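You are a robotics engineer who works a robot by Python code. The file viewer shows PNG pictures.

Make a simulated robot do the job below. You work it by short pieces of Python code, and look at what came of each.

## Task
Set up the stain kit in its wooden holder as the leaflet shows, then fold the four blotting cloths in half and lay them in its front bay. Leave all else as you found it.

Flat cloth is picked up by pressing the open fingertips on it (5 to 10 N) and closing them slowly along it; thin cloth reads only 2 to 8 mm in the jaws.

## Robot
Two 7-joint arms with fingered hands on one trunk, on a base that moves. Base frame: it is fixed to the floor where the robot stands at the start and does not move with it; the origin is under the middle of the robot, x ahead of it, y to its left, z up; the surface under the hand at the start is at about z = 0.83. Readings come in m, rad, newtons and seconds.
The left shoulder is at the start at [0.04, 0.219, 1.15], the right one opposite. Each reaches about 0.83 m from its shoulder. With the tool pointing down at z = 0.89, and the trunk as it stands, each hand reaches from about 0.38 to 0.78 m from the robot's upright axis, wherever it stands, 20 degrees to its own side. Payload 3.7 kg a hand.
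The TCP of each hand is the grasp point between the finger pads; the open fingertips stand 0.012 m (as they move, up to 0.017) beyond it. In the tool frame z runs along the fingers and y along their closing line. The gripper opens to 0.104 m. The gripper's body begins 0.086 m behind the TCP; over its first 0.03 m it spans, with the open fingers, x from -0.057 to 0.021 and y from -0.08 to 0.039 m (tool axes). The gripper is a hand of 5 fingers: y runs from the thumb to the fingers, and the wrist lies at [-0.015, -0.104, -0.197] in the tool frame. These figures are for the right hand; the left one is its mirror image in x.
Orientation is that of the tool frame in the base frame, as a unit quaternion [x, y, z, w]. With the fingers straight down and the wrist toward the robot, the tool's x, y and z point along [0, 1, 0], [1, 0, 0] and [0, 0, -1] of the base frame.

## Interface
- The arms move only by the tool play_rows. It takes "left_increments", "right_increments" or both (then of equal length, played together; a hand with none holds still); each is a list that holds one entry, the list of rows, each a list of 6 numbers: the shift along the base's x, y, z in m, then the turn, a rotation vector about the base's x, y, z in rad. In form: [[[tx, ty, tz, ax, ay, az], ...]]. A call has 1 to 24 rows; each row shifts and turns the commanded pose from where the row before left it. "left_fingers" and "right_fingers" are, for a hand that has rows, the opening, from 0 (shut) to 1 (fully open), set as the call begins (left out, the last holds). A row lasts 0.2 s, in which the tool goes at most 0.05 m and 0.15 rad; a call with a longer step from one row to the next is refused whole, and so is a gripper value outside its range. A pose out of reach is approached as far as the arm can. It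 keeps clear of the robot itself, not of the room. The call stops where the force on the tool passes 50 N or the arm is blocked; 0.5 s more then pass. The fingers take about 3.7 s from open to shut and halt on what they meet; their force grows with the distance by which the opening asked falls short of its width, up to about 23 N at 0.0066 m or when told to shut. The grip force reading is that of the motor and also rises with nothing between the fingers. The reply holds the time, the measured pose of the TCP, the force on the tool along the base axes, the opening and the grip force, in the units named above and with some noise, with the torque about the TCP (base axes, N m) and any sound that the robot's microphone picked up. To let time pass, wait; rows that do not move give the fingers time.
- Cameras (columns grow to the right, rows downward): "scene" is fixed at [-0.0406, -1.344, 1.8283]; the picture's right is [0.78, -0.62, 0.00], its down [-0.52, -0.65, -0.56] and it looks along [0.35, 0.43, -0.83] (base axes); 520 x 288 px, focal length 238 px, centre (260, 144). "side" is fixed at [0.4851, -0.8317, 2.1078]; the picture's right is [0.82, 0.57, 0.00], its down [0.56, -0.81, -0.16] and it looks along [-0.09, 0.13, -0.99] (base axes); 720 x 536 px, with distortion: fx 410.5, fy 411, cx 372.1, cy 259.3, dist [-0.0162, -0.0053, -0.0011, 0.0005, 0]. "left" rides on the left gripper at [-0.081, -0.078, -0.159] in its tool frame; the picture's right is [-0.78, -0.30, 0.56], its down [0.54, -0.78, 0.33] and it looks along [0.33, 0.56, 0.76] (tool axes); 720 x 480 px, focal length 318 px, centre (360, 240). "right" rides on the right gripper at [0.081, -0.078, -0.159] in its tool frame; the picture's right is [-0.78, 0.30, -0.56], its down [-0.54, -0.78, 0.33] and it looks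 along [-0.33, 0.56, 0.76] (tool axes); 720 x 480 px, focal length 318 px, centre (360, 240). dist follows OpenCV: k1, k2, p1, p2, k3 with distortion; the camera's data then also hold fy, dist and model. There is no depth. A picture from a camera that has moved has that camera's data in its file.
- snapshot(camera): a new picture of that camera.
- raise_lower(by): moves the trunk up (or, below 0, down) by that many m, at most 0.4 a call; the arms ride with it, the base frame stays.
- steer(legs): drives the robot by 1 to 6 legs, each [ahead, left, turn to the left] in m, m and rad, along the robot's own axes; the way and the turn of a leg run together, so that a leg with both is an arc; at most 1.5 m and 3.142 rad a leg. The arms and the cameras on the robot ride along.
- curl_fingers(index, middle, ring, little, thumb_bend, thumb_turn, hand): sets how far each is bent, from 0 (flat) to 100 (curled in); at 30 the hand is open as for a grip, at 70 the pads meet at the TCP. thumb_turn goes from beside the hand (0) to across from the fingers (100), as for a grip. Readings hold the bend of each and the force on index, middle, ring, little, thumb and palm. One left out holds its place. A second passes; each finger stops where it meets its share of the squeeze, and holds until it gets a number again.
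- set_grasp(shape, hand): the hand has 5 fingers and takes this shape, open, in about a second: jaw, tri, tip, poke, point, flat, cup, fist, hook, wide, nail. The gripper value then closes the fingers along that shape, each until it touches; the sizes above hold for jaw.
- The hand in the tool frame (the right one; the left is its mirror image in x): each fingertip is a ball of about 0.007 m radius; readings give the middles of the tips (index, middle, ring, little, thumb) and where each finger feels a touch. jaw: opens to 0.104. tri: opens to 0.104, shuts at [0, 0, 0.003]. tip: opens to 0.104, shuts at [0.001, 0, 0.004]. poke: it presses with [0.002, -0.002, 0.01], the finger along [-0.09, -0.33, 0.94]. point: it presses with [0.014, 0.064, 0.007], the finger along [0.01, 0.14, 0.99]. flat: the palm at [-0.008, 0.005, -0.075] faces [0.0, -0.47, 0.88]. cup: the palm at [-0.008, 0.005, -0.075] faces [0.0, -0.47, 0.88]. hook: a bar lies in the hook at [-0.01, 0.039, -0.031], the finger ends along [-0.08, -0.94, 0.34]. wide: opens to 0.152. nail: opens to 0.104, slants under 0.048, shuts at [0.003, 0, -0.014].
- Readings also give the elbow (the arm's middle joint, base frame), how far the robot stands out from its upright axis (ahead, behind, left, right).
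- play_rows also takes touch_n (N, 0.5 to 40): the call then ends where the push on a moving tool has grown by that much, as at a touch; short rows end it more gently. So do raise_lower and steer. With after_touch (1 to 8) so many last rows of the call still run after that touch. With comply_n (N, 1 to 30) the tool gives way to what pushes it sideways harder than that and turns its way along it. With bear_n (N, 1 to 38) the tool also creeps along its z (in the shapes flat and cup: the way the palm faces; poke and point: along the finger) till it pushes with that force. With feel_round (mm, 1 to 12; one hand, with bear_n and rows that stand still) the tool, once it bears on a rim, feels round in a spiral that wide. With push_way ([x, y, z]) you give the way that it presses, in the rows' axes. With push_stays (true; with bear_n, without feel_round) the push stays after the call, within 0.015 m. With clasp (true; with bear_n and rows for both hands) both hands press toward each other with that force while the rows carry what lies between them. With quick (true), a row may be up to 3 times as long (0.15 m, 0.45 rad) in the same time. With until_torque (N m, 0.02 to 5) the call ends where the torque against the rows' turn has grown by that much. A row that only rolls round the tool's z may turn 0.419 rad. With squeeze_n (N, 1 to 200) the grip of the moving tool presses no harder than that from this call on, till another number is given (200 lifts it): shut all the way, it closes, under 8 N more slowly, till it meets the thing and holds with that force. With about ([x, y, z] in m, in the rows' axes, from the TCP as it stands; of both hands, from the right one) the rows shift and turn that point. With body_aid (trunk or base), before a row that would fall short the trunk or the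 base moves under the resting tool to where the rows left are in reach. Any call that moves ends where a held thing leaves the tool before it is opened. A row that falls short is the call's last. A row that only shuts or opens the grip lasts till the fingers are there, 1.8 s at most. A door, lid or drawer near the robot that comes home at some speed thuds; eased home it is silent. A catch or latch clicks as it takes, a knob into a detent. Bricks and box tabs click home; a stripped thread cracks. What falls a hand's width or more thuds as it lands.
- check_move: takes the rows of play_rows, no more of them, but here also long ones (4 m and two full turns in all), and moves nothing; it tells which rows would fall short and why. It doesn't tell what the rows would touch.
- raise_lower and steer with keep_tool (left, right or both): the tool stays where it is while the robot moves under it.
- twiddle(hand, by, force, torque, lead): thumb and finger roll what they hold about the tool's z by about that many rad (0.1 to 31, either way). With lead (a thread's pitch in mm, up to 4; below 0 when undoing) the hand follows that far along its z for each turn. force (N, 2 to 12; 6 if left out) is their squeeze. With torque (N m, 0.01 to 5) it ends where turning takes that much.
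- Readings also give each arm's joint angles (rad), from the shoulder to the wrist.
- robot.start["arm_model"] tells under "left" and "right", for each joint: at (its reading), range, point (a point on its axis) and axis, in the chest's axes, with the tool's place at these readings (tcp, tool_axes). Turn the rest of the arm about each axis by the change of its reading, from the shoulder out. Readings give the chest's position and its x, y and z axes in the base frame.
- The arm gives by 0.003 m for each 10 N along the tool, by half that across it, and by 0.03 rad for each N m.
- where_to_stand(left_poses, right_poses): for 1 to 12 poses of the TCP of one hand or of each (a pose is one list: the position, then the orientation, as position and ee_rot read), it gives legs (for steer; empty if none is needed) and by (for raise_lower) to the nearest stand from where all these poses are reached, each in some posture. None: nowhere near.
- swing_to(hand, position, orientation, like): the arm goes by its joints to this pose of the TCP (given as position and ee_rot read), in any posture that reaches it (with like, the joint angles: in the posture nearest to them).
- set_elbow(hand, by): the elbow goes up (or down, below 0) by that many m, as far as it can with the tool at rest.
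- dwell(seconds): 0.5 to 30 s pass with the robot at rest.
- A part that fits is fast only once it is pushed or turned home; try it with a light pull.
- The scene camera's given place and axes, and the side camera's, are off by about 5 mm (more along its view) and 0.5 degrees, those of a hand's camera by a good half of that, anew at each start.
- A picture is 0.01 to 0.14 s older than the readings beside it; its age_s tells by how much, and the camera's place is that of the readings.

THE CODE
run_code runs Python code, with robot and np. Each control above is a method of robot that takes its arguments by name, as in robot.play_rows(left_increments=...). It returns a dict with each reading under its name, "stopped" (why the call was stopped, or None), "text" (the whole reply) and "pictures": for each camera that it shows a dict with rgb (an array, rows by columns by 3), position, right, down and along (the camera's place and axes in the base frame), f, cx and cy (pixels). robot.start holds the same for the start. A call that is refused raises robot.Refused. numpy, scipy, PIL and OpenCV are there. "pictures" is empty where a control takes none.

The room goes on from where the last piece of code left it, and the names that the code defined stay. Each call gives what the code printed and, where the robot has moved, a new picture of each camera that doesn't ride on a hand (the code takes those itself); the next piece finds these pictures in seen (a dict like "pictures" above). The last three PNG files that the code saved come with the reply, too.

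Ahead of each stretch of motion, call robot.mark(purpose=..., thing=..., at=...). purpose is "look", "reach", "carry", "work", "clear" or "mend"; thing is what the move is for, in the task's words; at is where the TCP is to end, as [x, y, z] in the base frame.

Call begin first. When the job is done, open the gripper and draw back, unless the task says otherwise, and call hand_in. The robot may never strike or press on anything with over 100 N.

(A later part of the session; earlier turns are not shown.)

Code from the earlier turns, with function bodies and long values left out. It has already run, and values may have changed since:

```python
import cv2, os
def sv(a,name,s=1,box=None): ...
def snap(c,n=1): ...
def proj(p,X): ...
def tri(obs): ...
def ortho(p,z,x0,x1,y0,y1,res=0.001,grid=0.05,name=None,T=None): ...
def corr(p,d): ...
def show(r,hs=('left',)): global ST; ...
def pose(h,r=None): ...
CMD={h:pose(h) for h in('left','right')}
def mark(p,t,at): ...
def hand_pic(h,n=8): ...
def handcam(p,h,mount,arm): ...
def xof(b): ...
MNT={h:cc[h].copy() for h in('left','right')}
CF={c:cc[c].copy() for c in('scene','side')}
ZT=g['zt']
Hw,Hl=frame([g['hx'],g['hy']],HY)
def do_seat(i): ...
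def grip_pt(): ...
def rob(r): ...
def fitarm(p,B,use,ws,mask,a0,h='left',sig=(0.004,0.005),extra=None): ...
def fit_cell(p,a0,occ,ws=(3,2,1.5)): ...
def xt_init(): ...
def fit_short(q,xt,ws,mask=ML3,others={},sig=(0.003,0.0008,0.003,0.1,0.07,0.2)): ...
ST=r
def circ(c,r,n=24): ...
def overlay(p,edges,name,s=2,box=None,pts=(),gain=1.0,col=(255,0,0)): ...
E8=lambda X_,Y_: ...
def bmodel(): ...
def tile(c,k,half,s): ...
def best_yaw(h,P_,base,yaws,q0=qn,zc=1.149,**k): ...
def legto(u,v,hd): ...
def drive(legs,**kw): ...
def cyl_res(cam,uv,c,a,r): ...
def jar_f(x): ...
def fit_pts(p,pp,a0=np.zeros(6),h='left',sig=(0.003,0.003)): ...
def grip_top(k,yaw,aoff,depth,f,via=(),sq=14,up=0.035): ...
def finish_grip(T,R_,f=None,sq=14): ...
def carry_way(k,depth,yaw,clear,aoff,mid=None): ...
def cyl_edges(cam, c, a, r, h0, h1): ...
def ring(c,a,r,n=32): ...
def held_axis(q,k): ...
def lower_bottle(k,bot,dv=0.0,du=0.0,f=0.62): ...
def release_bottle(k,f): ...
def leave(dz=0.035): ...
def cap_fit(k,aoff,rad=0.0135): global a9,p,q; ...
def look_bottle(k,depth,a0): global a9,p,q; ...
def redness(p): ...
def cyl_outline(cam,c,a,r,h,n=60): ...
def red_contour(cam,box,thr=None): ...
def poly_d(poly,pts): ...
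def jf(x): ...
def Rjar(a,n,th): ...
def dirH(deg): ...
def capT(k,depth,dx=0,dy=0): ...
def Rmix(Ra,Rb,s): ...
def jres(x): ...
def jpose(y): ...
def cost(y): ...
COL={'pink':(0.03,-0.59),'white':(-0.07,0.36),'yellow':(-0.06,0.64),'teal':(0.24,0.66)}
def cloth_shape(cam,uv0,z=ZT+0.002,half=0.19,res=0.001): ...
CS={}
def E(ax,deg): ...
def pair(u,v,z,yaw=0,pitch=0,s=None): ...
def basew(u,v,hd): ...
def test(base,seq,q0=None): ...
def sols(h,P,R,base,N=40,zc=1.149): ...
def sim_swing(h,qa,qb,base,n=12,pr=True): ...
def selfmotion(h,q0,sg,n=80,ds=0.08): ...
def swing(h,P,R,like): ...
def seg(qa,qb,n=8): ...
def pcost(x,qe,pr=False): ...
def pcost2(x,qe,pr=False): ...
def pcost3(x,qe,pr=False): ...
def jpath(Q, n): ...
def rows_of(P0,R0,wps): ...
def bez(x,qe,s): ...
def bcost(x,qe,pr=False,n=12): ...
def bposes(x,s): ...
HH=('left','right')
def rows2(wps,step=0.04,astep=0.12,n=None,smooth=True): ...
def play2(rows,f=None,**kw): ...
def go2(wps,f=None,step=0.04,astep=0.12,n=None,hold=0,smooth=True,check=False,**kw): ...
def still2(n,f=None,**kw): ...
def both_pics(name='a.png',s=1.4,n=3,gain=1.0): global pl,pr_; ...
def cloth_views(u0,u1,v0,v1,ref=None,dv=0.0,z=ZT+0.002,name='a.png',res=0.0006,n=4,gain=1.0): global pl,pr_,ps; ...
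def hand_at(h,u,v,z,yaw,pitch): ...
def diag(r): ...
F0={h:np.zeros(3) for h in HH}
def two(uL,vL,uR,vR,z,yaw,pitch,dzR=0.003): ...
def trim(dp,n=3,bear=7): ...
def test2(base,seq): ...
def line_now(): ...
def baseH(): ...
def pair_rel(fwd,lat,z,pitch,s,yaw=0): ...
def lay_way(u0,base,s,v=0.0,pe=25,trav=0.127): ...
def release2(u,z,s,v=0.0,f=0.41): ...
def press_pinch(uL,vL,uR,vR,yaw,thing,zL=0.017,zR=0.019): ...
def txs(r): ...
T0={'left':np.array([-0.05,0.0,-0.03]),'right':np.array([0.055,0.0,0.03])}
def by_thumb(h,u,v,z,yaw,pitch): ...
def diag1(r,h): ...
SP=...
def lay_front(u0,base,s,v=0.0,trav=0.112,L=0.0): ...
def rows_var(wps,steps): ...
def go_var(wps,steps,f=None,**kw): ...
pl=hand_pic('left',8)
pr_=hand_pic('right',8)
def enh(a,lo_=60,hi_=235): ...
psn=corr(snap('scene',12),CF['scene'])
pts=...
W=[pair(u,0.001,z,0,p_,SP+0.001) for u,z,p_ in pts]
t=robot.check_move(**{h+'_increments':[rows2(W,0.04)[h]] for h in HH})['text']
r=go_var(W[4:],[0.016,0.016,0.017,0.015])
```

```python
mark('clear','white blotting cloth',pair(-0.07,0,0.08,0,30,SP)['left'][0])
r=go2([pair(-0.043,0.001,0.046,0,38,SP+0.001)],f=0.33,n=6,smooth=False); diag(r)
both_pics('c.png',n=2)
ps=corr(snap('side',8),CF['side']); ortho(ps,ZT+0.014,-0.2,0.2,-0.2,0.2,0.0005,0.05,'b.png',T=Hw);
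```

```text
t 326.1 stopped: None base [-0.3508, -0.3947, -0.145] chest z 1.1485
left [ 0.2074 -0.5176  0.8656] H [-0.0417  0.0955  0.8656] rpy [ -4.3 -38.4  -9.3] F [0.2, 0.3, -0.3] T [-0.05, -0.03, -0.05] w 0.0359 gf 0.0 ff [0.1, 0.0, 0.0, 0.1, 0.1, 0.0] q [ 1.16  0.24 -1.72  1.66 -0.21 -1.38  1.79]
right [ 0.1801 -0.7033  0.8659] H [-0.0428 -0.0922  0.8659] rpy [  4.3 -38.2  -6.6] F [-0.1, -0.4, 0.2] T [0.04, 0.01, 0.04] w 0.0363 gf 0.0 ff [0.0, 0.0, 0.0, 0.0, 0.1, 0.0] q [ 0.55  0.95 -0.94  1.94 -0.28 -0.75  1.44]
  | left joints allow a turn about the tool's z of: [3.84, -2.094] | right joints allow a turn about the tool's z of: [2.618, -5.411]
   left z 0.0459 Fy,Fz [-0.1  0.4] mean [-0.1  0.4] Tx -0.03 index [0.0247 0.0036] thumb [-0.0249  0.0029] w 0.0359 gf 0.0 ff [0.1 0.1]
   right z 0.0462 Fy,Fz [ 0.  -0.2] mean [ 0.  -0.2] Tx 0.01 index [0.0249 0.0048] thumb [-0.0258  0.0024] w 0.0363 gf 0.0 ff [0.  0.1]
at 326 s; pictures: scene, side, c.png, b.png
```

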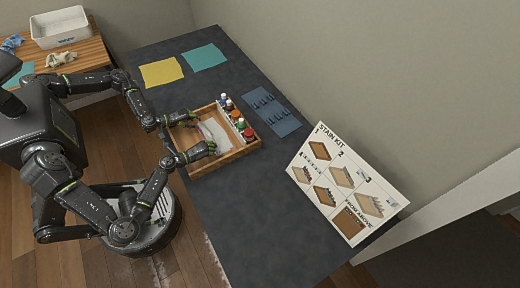

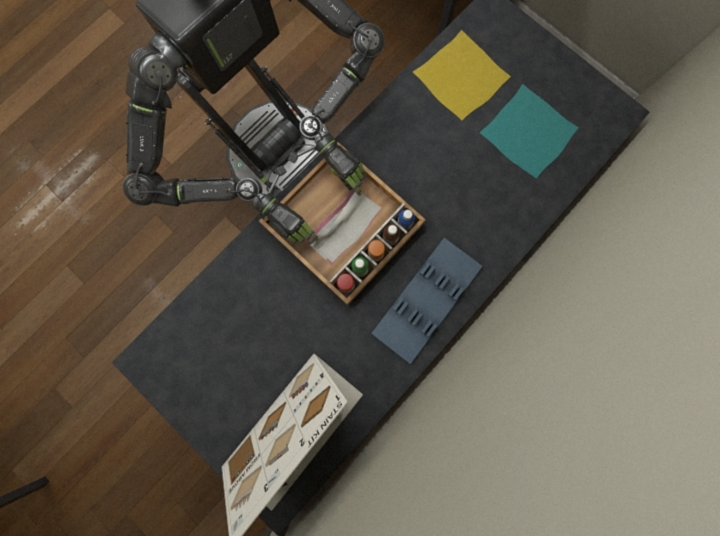

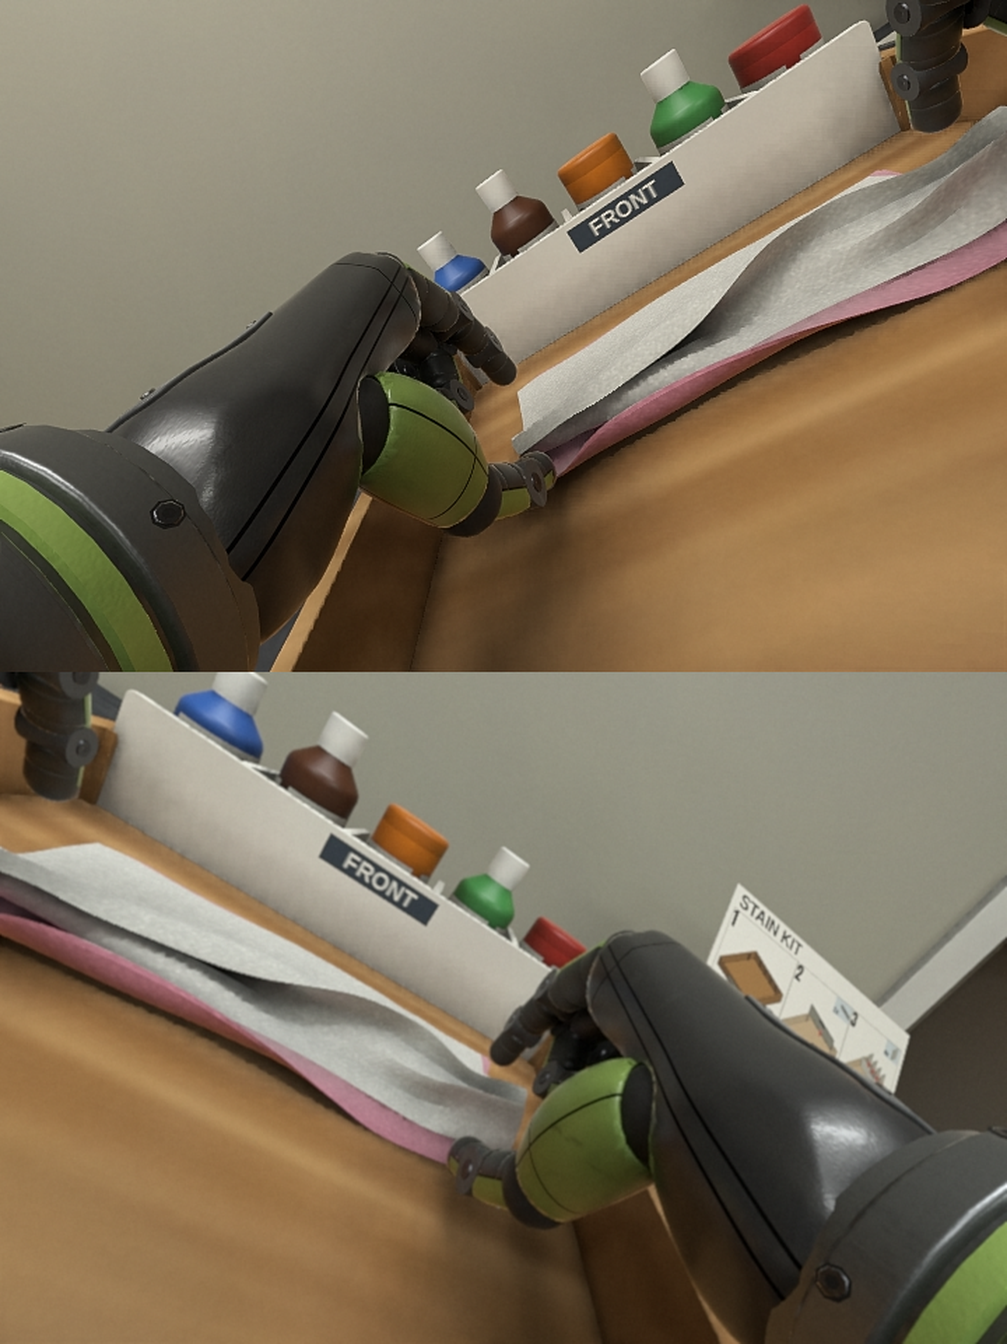

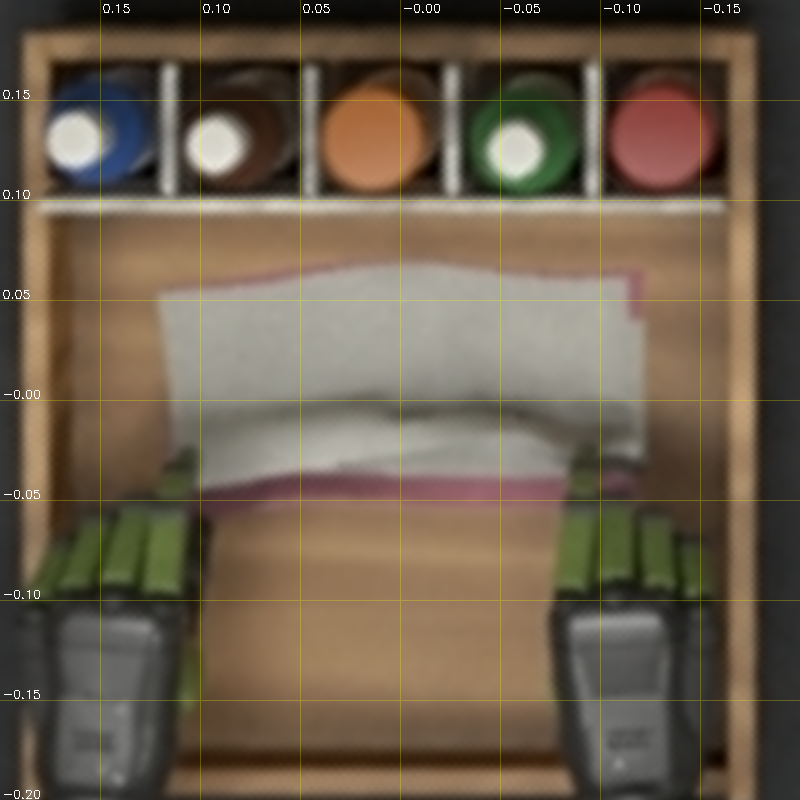

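```python
pl=hand_pic('left',8); pr_=hand_pic('right',8)
ql_=handcam(pl,'left',MNT['left'],np.zeros(6)); qr_=handcam(pr_,'right',MNT['right'],np.zeros(6))
print(Hl(ql_['position'])-[0,0,ZT],Hl(qr_['position'])-[0,0,ZT])
def elev(cam,u,v0=-0.15,v1=0.15,z0=0.0,z1=0.06,res=0.00022):
    vs=np.arange(v1,v0,-res); zs=np.arange(z1,z0,-res); Z,V=np.meshgrid(zs,vs,indexing='ij')
    Wd=Hw(np.stack([np.full_like(V,u),V,ZT+Z],-1)); uv=(proj(cam,Wd)-0.5).astype(np.float32)
    im=np.ascontiguousarray(np.clip(cv2.remap(np.asarray(cam['rgb'],np.float32),uv[...,0],uv[...,1],cv2.INTER_CUBIC)*1.25,0,255).astype(np.uint8))
    for z in np.arange(0.01,z1,0.01):
        r_=int((z1-z)/res); cv2.line(im,(0,r_),(60,r_),(255,255,0),1); cv2.putText(im,'%.2f'%z,(2,r_-2),0,0.4,(255,255,255),1); cv2.line(im,(0,r_),(im.shape[1],r_),(0,255,255),1) if round(z*100)%2==0 else None
    for v in np.arange(-0.1,0.11,0.05):
        c_=int((v1-v)/res); cv2.line(im,(c_,0),(c_,14),(255,255,0),1); cv2.putText(im,'%.2f'%v,(c_+2,12),0,0.4,(255,255,255),1)
    return im
sv(np.vstack([elev(ql_,-0.018),elev(qr_,-0.018)]),'a.png')
psn=corr(snap('scene',12),CF['scene']); sv(np.clip(psn['rgb']*1.2,0,255),'c.png',10,(165,100,265,180))
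```

```text
[-0.2097  0.0308  0.1281] [-0.2043 -0.0297  0.129 ]
at 326 s; pictures: a.png, c.png
```

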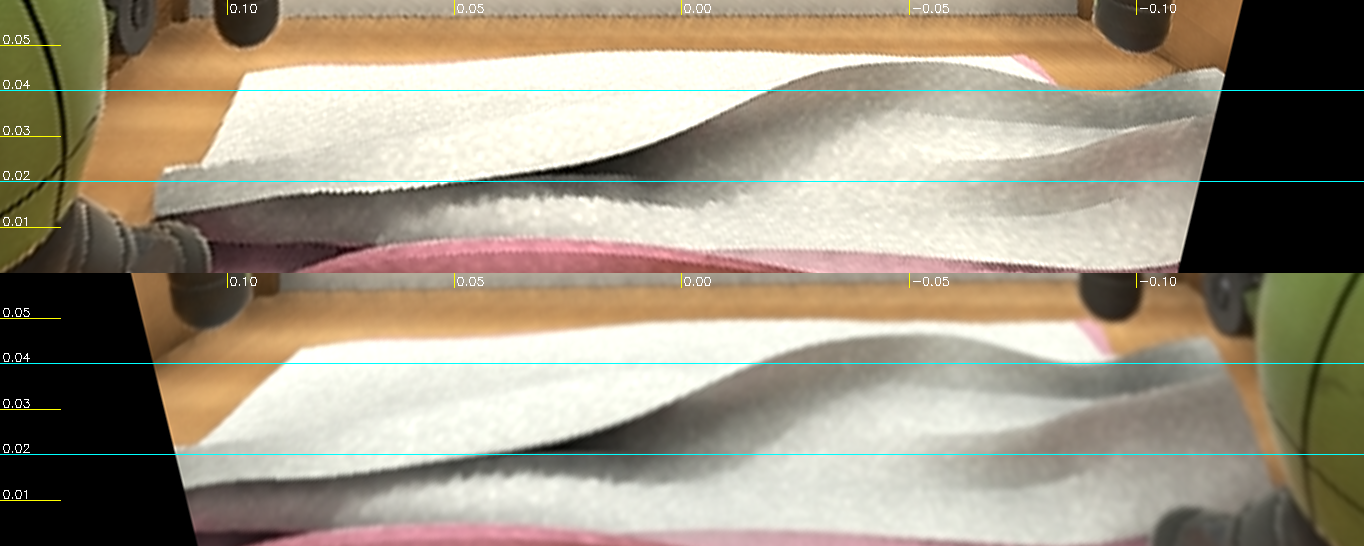

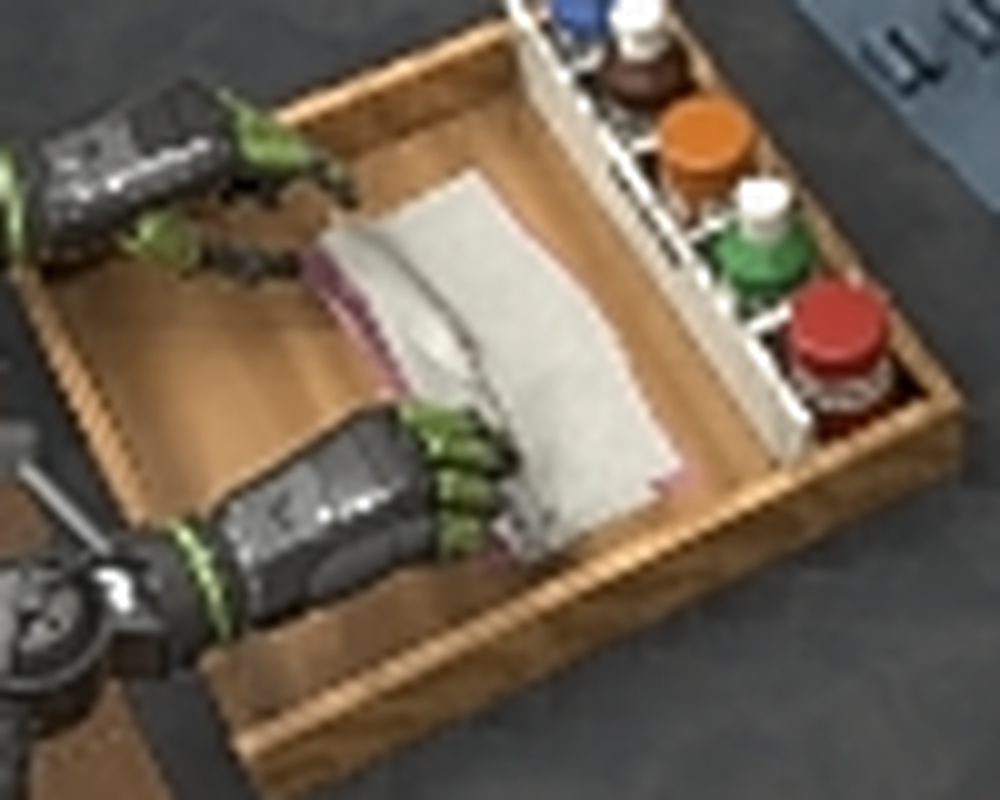

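```python
mark('work','white blotting cloth',hand_at('right',-0.064,-0.072,0.03,0,15)[0])
def LR(l,r_): return {'left':hand_at('left',l[0],l[1],l[2],0,l[3]),'right':hand_at('right',r_[0],r_[1],r_[2],0,r_[3])}
W=[LR((-0.055,0.098,0.085,30),(-0.04,-0.085,0.074,30)),
   LR((-0.06,0.122,0.115,18),(0.012,-0.072,0.07,18)),
   LR((-0.06,0.124,0.12,12),(0.016,-0.072,0.038,15)),
   LR((-0.06,0.124,0.12,12),(-0.03,-0.072,0.036,15)),
   LR((-0.06,0.124,0.12,12),(-0.066,-0.072,0.031,15)),
   LR((-0.06,0.124,0.12,12),(-0.078,-0.072,0.06,13))]
rows=rows_var(W,[0.022,0.024,0.016,0.014,0.014,0.02])
t=robot.check_move(**{h+'_increments':[rows[h]] for h in HH})['text']; print(len(rows['left']),t)
assert t.startswith('every')
r=robot.play_rows(left_increments=[rows['left']],right_increments=[rows['right']],right_fingers=0.08,left_fingers=0.36); show(r,HH)
for h in HH: CMD[h]=pose(h,r) if r['stopped'] else W[-1][h]
both_pics('c.png',n=2)
ps=corr(snap('side',8),CF['side']); ortho(ps,ZT+0.016,-0.2,0.2,-0.2,0.2,0.0005,0.05,'b.png',T=Hw);
```

```text
15 every row is in reach
left fingertips at the last pose, as now bent (base frame): [[0.219, -0.491, 0.941], [0.184, -0.472, 0.984], [0.181, -0.454, 0.99], [0.181, -0.443, 0.995], [0.171, -0.483, 0.932]]
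right fingertips at the last pose, as now bent (base frame): [[0.173, -0.68, 0.881], [0.133, -0.688, 0.924], [0.126, -0.705, 0.929], [0.122, -0.716, 0.935], [0.124, -0.674, 0.871]]
t 329.4 stopped: None base [-0.3508, -0.3947, -0.145] chest z 1.1489
left [ 0.194  -0.4865  0.9399] H [-0.0593  0.1245  0.9399] rpy [ -4.8 -12.2  -9. ] F [-0.1, 0.5, -0.3] T [-0.08, -0.03, -0.05] w 0.0374 gf 0.0 ff [0.0, 0.1, 0.0, 0.0, 0.1, 0.0] q [ 1.36  0.34 -1.44  1.77  0.55 -1.43  1.44]
right [ 0.1484 -0.6775  0.8797] H [-0.0778 -0.071   0.8797] rpy [  5.1 -13.   -7.2] F [0.0, -0.3, -0.2] T [0.05, -0.01, 0.03] w 0.0089 gf 0.1 ff [0.1, 0.1, 0.1, 0.0, 0.0, 0.1] q [ 0.9   0.97 -1.09  2.01  0.5  -1.08  1.11]
  | left joints allow a turn about the tool's z of: [2.967, -2.269] | right joints allow a turn about the tool's z of: [2.094, -3.665]
at 329 s; pictures: scene, side, c.png, b.png
```

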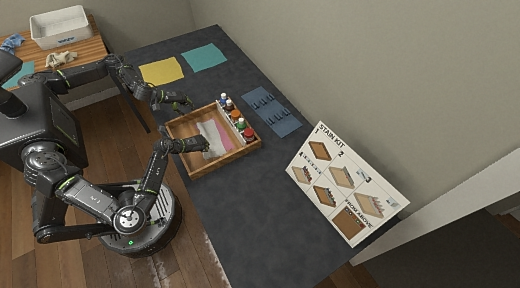

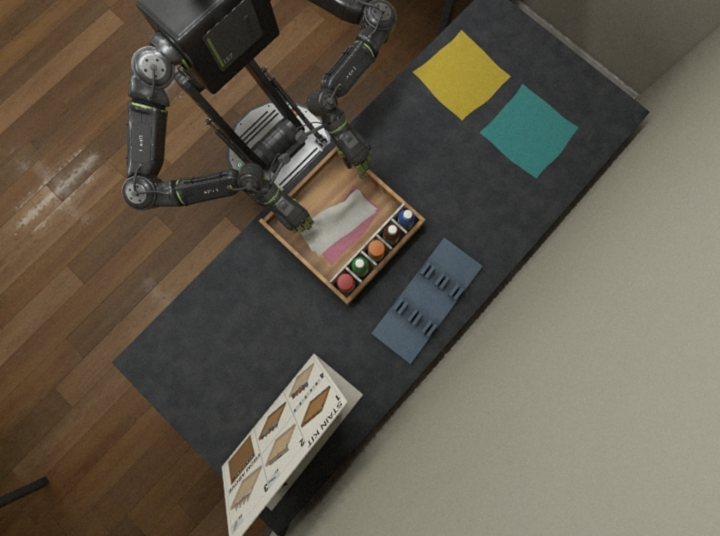

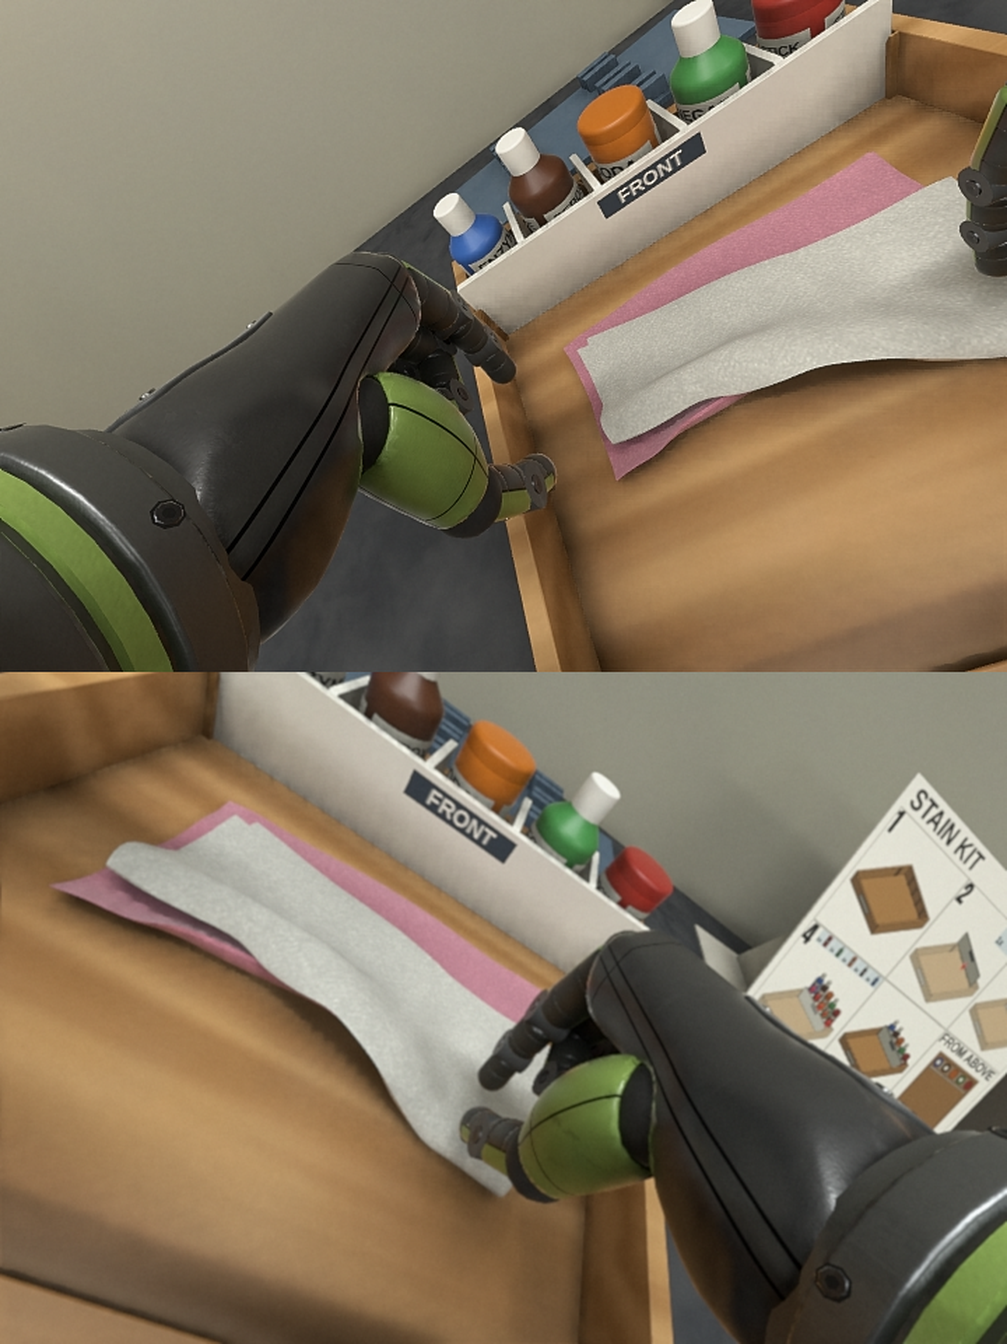

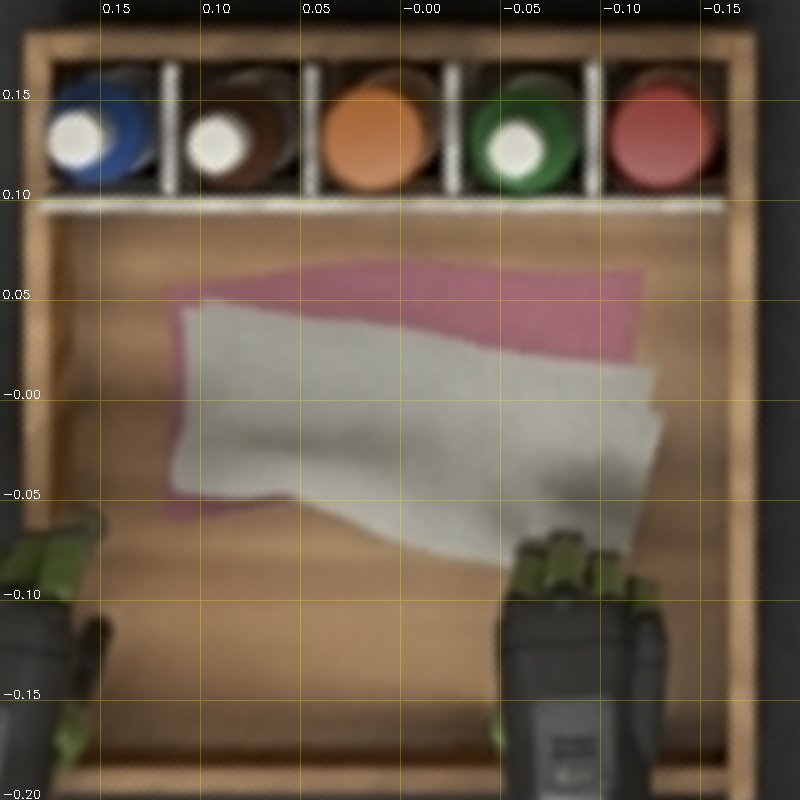

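```python
cloth_views(-0.19,0.11,-0.17,0.17,None,z=ZT+0.017,res=0.00062,n=3)
ql_=handcam(pl,'left',MNT['left'],np.zeros(6)); qr_=handcam(pr_,'right',MNT['right'],np.zeros(6))
for nm,a_,b_ in(('white crease left end',(612,441),(107,866-672)),('pink crease left end',(617,480),(52,885-672)),('white top corner L',(580,350),(240,815-672)),('pink corner L',(565,348),(233,802-672))):
    X,e=tri([(ql_,a_[0]/1.4,a_[1]/1.4),(qr_,b_[0]/1.4,b_[1]/1.4)]); print(nm,(Hl(X)-[0,0,ZT]).round(4),e)
```

```text
white crease left end [-0.0431  0.1092  0.0268] [array([0.3, 4.3]), array([ 6.5, -2.2])]
pink crease left end [-0.0619  0.1164  0.0212] [array([0.2, 2.9]), array([ 4.8, -1.5])]
white top corner L [0.0376 0.1043 0.0214] [array([-0.1,  1.5]), array([ 2. , -0.5])]
pink corner L [0.0495 0.1149 0.0176] [array([-0.1,  1.9]), array([ 2.6, -0.7])]
at 329 s; pictures: a.png
```

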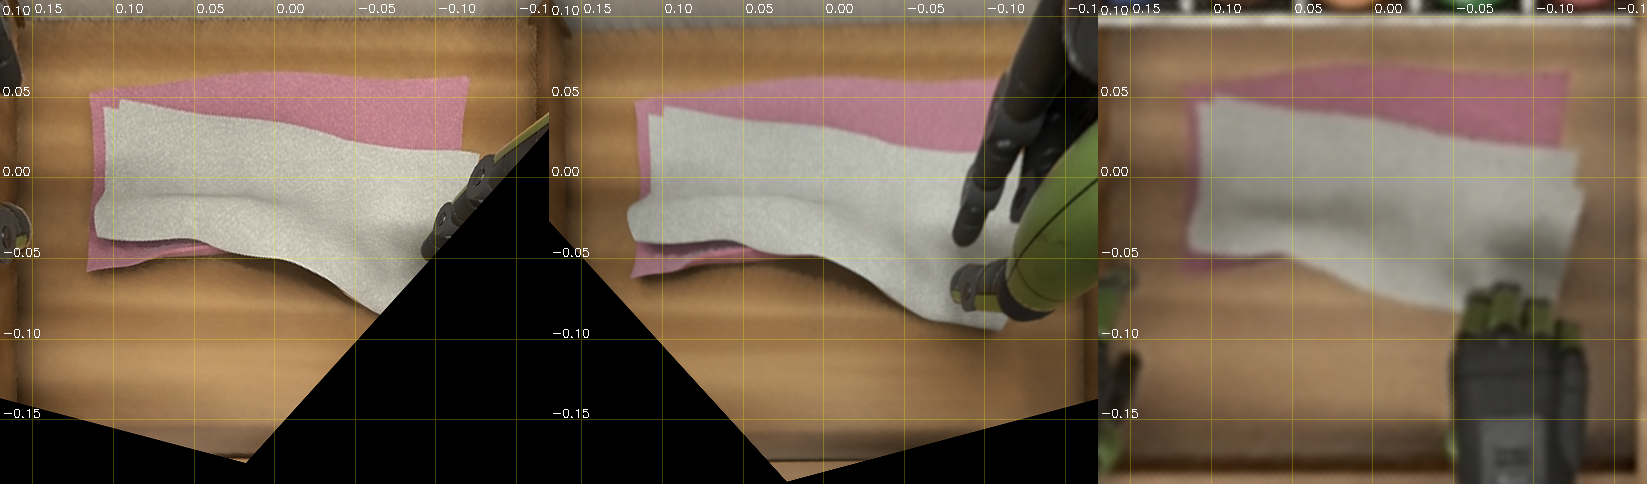

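```python
ps=corr(snap('side',10),CF['side'])
for k in('yellow','teal'):
    s=CS[k]=cloth_shape(ps,COL[k]); print(k,s['cen'].round(4),s['cor'].round(3).tolist())
for b in[(-0.61,0.51,0),(-0.61,0.51,-3)]:
    print(b); test2(basew(*b),[('hover',pair(-0.065,0.657,0.1,-4.7,8)),('pinch',pair(-0.065,0.657,0.012,-4.7,10)),('lift',pair(-0.065,0.657,0.2,-4.7,0)),('shift',pair(-0.11,0.40,0.2,0,0))])
W=[LR((-0.06,0.14,0.125,11),(-0.074,-0.05,0.115,11)),pair(-0.067,0.285,0.105,-4.7,10)]
t=robot.check_move(**{h+'_increments':[rows2(W)[h]] for h in HH})['text']; print(t)
assert t.startswith('every')
mark('reach','yellow blotting cloth',pair(-0.065,0.657,0.012,-4.7,10)['left'][0])
r=go2(W,f=0.36)
if not r['stopped']:
    r=drive([legto(-0.61,0.512,0)]); print(line_now())
    cloth_views(-0.23,0.1,0.495,0.825,CS['yellow']['P'],0.0,res=0.0006,n=3)
    ortho(ps,ZT+0.016,-0.2,0.2,-0.2,0.2,0.0005,0.05,'b.png',T=Hw);
```

```text
yellow [-0.0631  0.6567] [[0.061, 0.767], [-0.176, 0.787], [-0.194, 0.552], [0.044, 0.532]]
teal [0.2364 0.6568] [[0.348, 0.779], [0.112, 0.775], [0.118, 0.538], [0.355, 0.544]]
(-0.61, 0.51, 0)
left hover e0.000 m0.65 q4 1.86 elz 0.27 | pinch e0.000 m0.66 q4 1.79 elz 0.23 | lift e0.000 m0.68 q4 1.74 elz 0.31 | shift e0.000 m0.48 q4 1.78 elz 0.36
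right hover e0.000 m0.46 q4 1.65 elz 0.26 | pinch e0.000 m0.52 q4 1.57 elz 0.20 | lift e0.000 m0.43 q4 1.54 elz 0.34 | shift e0.000 m0.48 q4 2.00 elz 0.34
(-0.61, 0.51, -3)
left hover e0.000 m0.60 q4 1.91 elz 0.27 | pinch e0.000 m0.61 q4 1.84 elz 0.23 | lift e0.000 m0.64 q4 1.79 elz 0.31 | shift e0.000 m0.46 q4 1.82 elz 0.36
right hover e0.000 m0.49 q4 1.60 elz 0.25 | pinch e0.000 m0.52 q4 1.52 elz 0.20 | lift e0.000 m0.45 q4 1.48 elz 0.34 | shift e0.000 m0.49 q4 1.95 elz 0.34
every row is in reach
left fingertips at the last pose, as now bent (base frame): [[0.255, -0.24, 0.926], [0.223, -0.218, 0.97], [0.222, -0.201, 0.975], [0.223, -0.189, 0.98], [0.206, -0.228, 0.917]]
right fingertips at the last pose, as now bent (base frame): [[0.2, -0.419, 0.922], [0.174, -0.429, 0.969], [0.166, -0.444, 0.975], [0.162, -0.455, 0.981], [0.177, -0.416, 0.919]]
t 332.4 stopped: None base [-0.3508, -0.3947, -0.145] chest z 1.1491
left [ 0.2301 -0.233   0.9246] H [-0.0588  0.3805  0.9246] rpy [ -5.2 -10.2 -13.1] F [0.1, 0.2, -0.2] T [-0.04, 0.0, -0.02] w 0.0374 gf 0.1 ff [0.1, 0.0, 0.0, 0.0, 0.0, 0.0] q [ 1.31  1.08 -1.41  1.92  0.83 -0.93  0.99]
right [ 0.1884 -0.4176  0.9242] H [-0.0744  0.1919  0.9242] rpy [  4.9 -10.2 -11.4] F [0.1, -0.2, -0.1] T [0.04, 0.0, 0.0] w 0.0352 gf 0.0 ff [0.0, 0.0, 0.0, 0.1, 0.0, 0.0] q [ 1.15  0.16 -1.25  1.7   0.36 -1.62  1.35]
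  | left joints allow a turn about the tool's z of: [3.316, -2.443] | right joints allow a turn about the tool's z of: [1.92, -2.793]
t 335.1 stopped: None base [-0.3005, -0.0306, -0.14] chest z 1.1491
left [0.2818 0.1277 0.9262] H [-0.0578  0.7449  0.9262] rpy [ -4.8 -10.2 -13.5] F [0.0, 0.2, 0.1] T [-0.03, 0.02, -0.04] w 0.0374 gf 0.1 ff [0.1, 0.1, 0.0, 0.0, 0.1, 0.1] q [ 1.31  1.07 -1.41  1.92  0.84 -0.93  0.98]
right [ 0.2398 -0.0573  0.9238] H [-0.0737  0.5559  0.9238] rpy [  5.  -10.2 -11.5] F [-0.3, -0.4, -0.3] T [0.06, -0.06, 0.01] w 0.0352 gf 0.0 ff [0.0, 0.0, 0.0, 0.1, 0.0, 0.0] q [ 1.15  0.16 -1.25  1.7   0.36 -1.62  1.35]
   base in H [-0.6124  0.5071] -0.0
(array([-0.0658,  0.6504,  0.1053]), np.float64(-4.786271334153712), np.float64(0.09485383492510993))
at 335 s; pictures: scene, side, a.png, b.png
```

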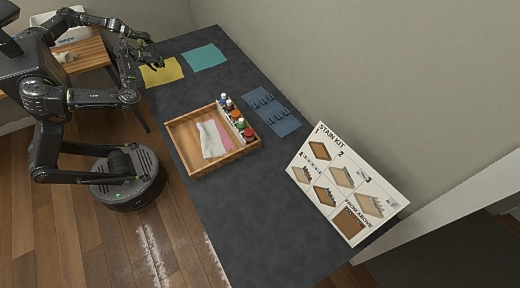

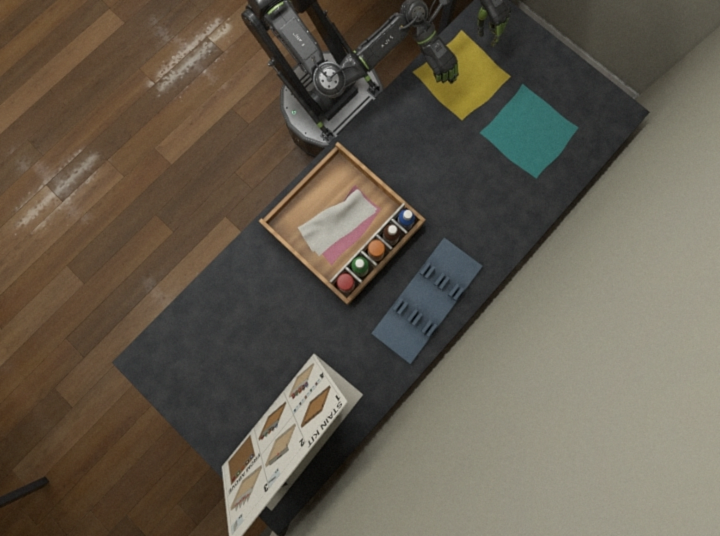

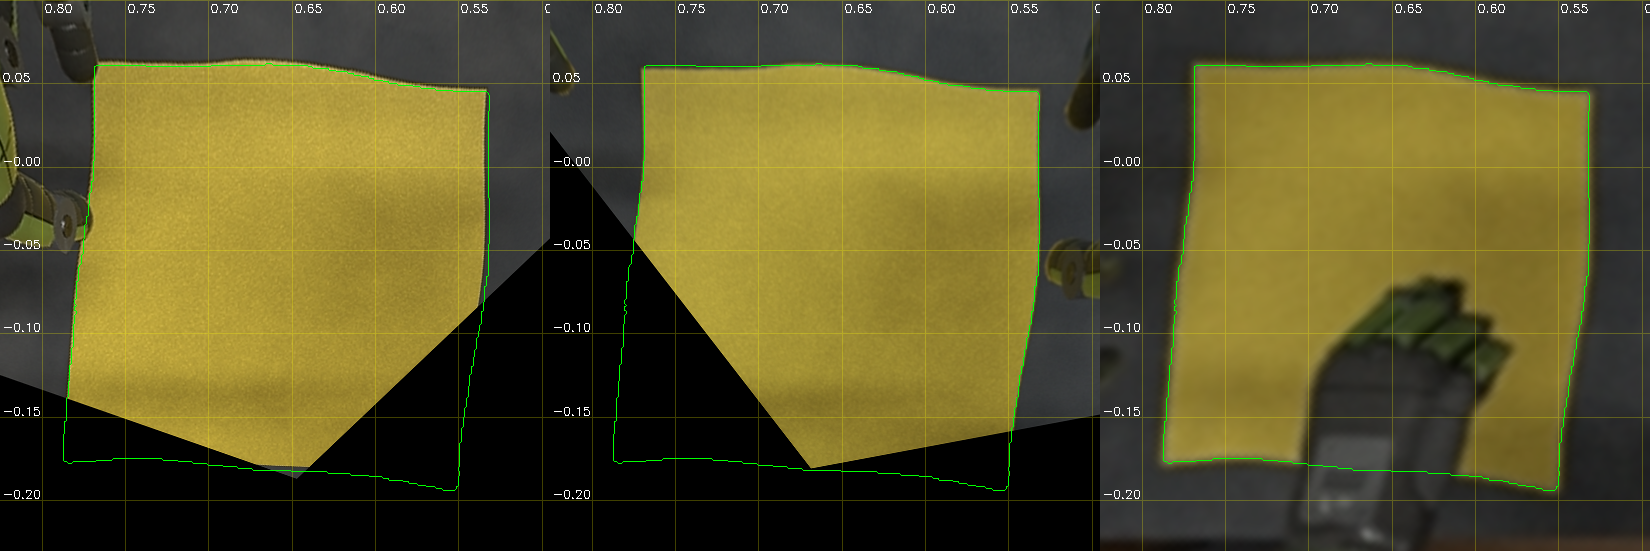

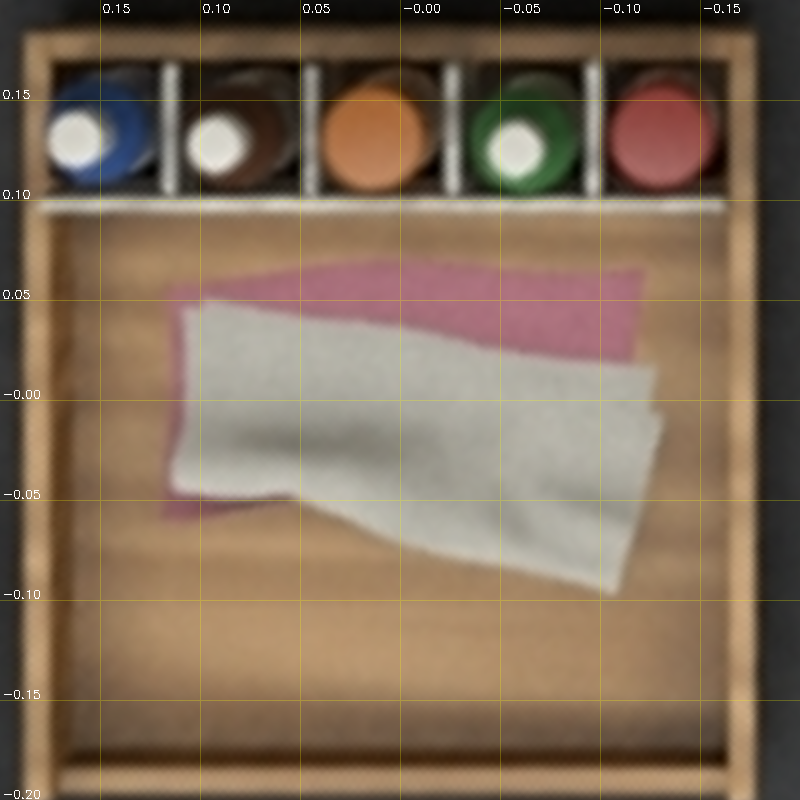

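```python
import inspect
for h in HH:
    print(h, Hl(pose(h)[0])-[0,0,ZT], ST[h+'_fingertips'], ST[h+'_grip_width'], ST[h+'_wrist_force'], F0[h], T0[h], ST[h+'_wrist_torque'])
print(line_now())
cloth_views(-0.24,0.12,0.48,0.84,ref=CS['yellow']['P'] if 'yellow' in CS else None)
print(CS.keys())
both_pics('b.png')
```

```text
left [-0.0578  0.7449  0.1065] [[-0.0007, 0.0257, 0.005], [0.009, -0.0024, -0.0468], [0.0256, -0.0069, -0.0554], [0.0357, -0.0073, -0.0612], [0.0001, -0.0258, 0.0027]] 0.0374 [0.0, 0.2, 0.1] [0.1 0.7 0. ] [-0.05  0.   -0.03] [-0.03, 0.02, -0.04]
right [-0.0737  0.5559  0.1041] [[-0.0005, 0.0249, 0.004], [-0.0091, -0.0048, -0.0467], [-0.0246, -0.0066, -0.0552], [-0.0358, -0.0076, -0.0623], [-0.0005, -0.0262, 0.003]] 0.0352 [-0.3, -0.4, -0.3] [ 0.  -0.4 -0. ] [0.055 0.    0.03 ] [0.06, -0.06, 0.01]
(array([-0.0658,  0.6504,  0.1053]), np.float64(-4.786271334153712), np.float64(0.09485383492510993))
dict_keys(['pink', 'white', 'yellow', 'teal'])
at 335 s; pictures: a.png, b.png
```

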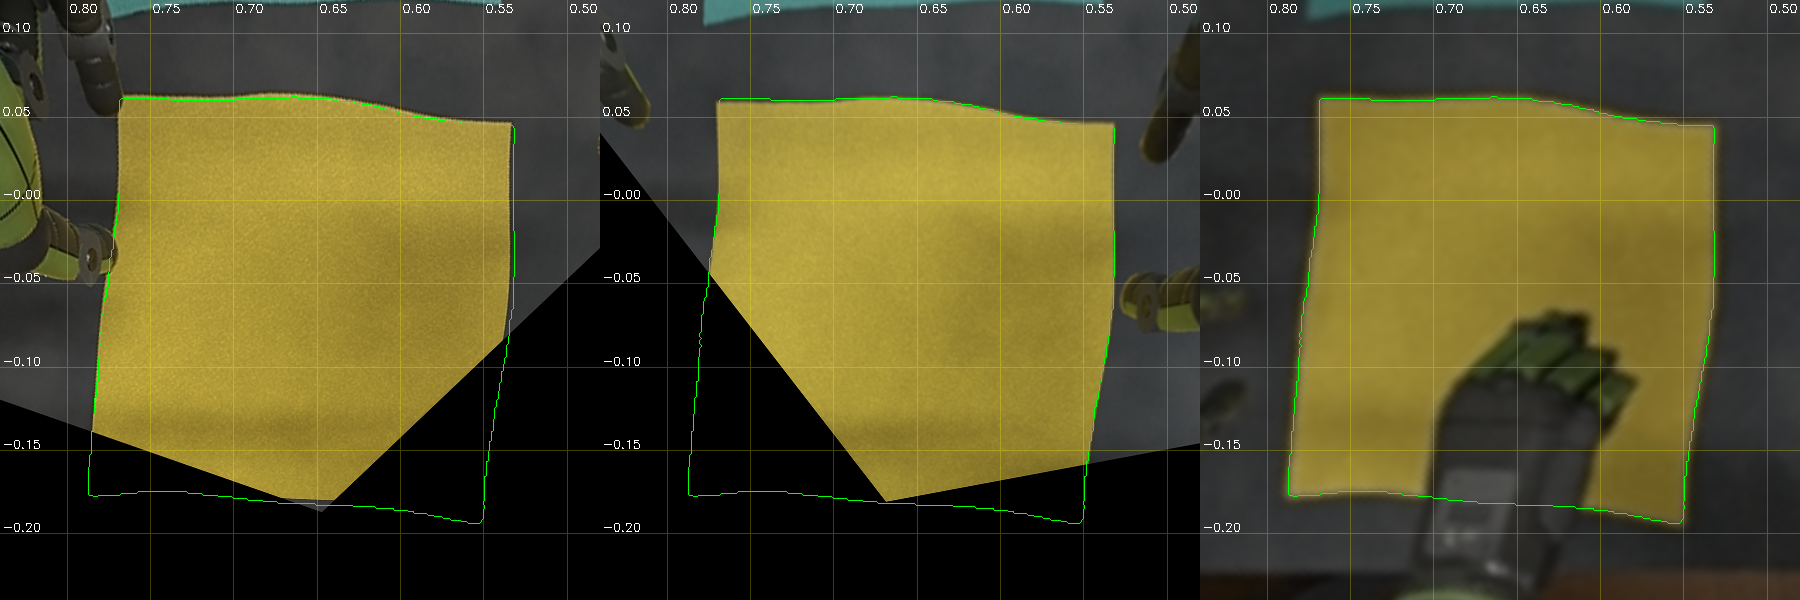

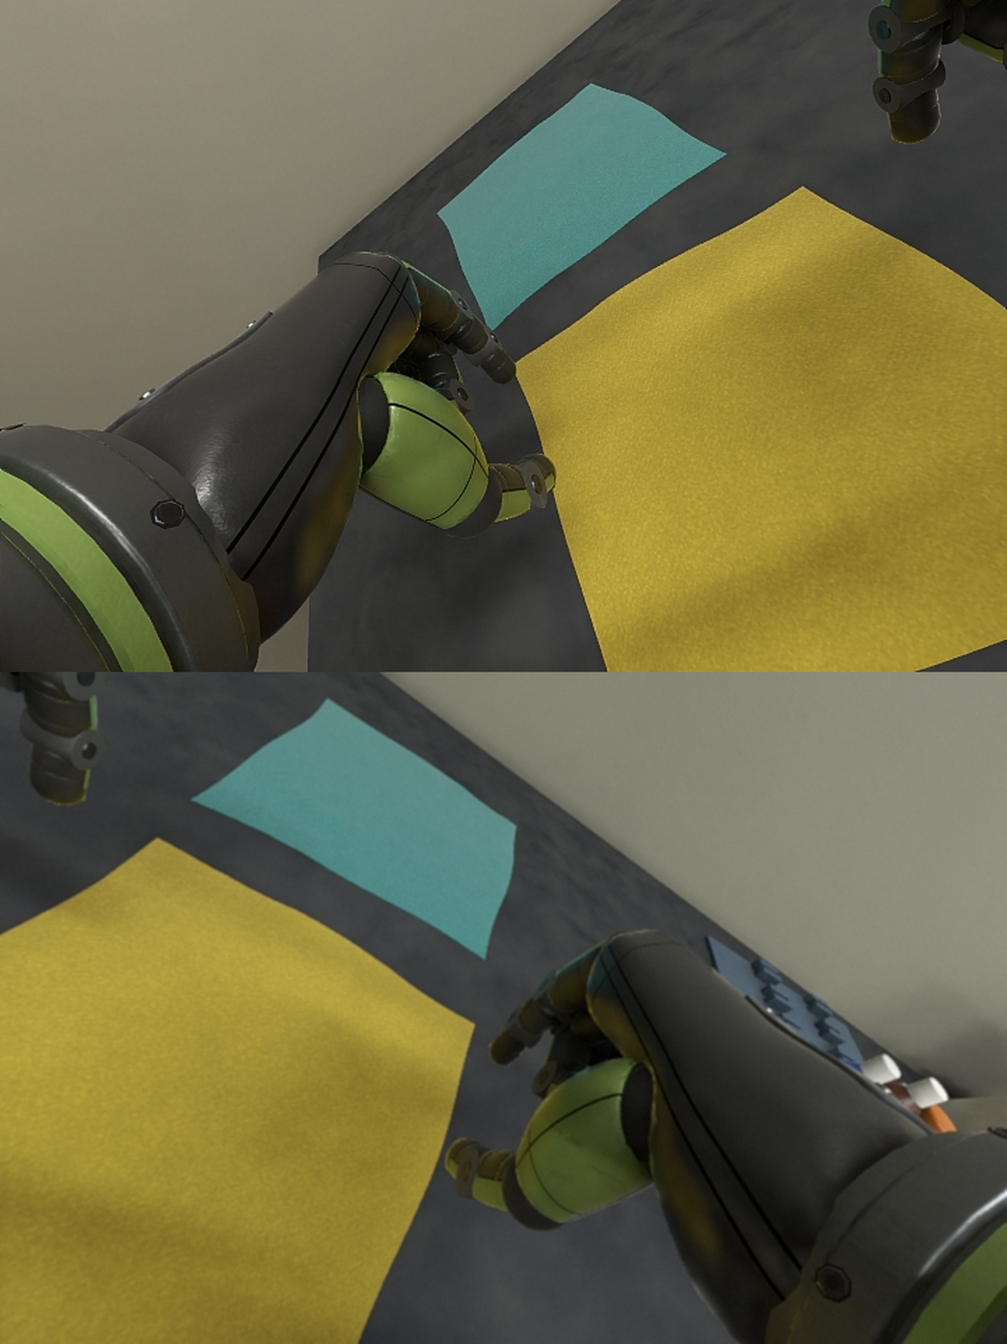

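```python
TH=np.array([0,-0.026,0.003])
yaw=-4.7; fw=np.array([np.cos(np.radians(yaw)),np.sin(np.radians(yaw))])
MID={'left':np.array([-0.056,0.752]),'right':np.array([-0.071,0.559])}
ZA={'left':0.011,'right':0.014}
TP={h:MID[h]-0.028*fw for h in HH}
W=[{h:by_thumb(h,*TP[h],ZA[h],yaw,10) for h in HH}]
mark('reach','yellow blotting cloth',W[0]['left'][0])
r=go2(W,step=0.025)
for h in HH: F0[h]=np.array(r[h+'_wrist_force'])*[1,1,1]
r=still2(3,bear_n=3.5); diag(r)
```

```text
t 337.1 stopped: None base [-0.3004, -0.0303, -0.14] chest z 1.1491
left [0.2823 0.136  0.8384] H [-0.0585  0.7532  0.8384] rpy [ -5.  -10.2 -13.3] F [-0.3, 0.2, 0.2] T [-0.02, -0.01, -0.01] w 0.0374 gf 0.0 ff [0.1, 0.1, 0.0, 0.1, 0.0, 0.0] q [ 1.12  1.04 -1.44  1.83  0.62 -0.77  1.07]
right [ 0.2403 -0.051   0.8405] H [-0.074   0.5622  0.8405] rpy [  4.8 -10.1 -11.8] F [-0.2, 0.0, -0.1] T [0.01, -0.03, 0.0] w 0.0352 gf 0.1 ff [0.0, 0.0, 0.0, 0.0, 0.0, 0.1] q [ 1.02  0.16 -1.35  1.6   0.23 -1.48  1.42]
  | left joints allow a turn about the tool's z of: [0.349, -2.443] | right joints allow a turn about the tool's z of: [1.571, -2.793]
t 338.0 stopped: None base [-0.3004, -0.0303, -0.14] chest z 1.1492
left [0.2827 0.1363 0.8349] H [-0.0581  0.7535  0.8349] rpy [ -5.  -10.2 -13.3] F [-0.4, 0.6, 1.9] T [0.02, 0.03, 0.01] w 0.0374 gf 0.1 ff [0.0, 0.0, 0.1, 0.0, 0.1, 0.0] q [ 1.11  1.03 -1.44  1.82  0.61 -0.76  1.07]
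right [ 0.241  -0.0507  0.8382] H [-0.0734  0.5626  0.8382] rpy [  4.9 -10.  -11.8] F [-0.4, -0.3, 1.8] T [0.04, 0.02, 0.01] w 0.0355 gf 0.0 ff [0.0, 0.0, 0.0, 0.0, 0.0, 0.0] q [ 1.02  0.16 -1.35  1.59  0.23 -1.47  1.42]
  | left joints allow a turn about the tool's z of: [0.349, -2.618] | right joints allow a turn about the tool's z of: [1.396, -2.618]
   left z 0.0152 Fy,Fz [ 0.1 -1.7] mean [-0.  -0.2] Tx 0.04 index [0.0257 0.005 ] thumb [-0.0258  0.0027] w 0.0374 gf 0.1 ff [0.  0.1]
   right z 0.0185 Fy,Fz [ 0.2 -1.9] mean [ 0.  -0.7] Tx 0.02 index [0.0249 0.004 ] thumb [-0.0271  0.0037] w 0.0355 gf 0.0 ff [0. 0.]
at 338 s; pictures: scene, side
```

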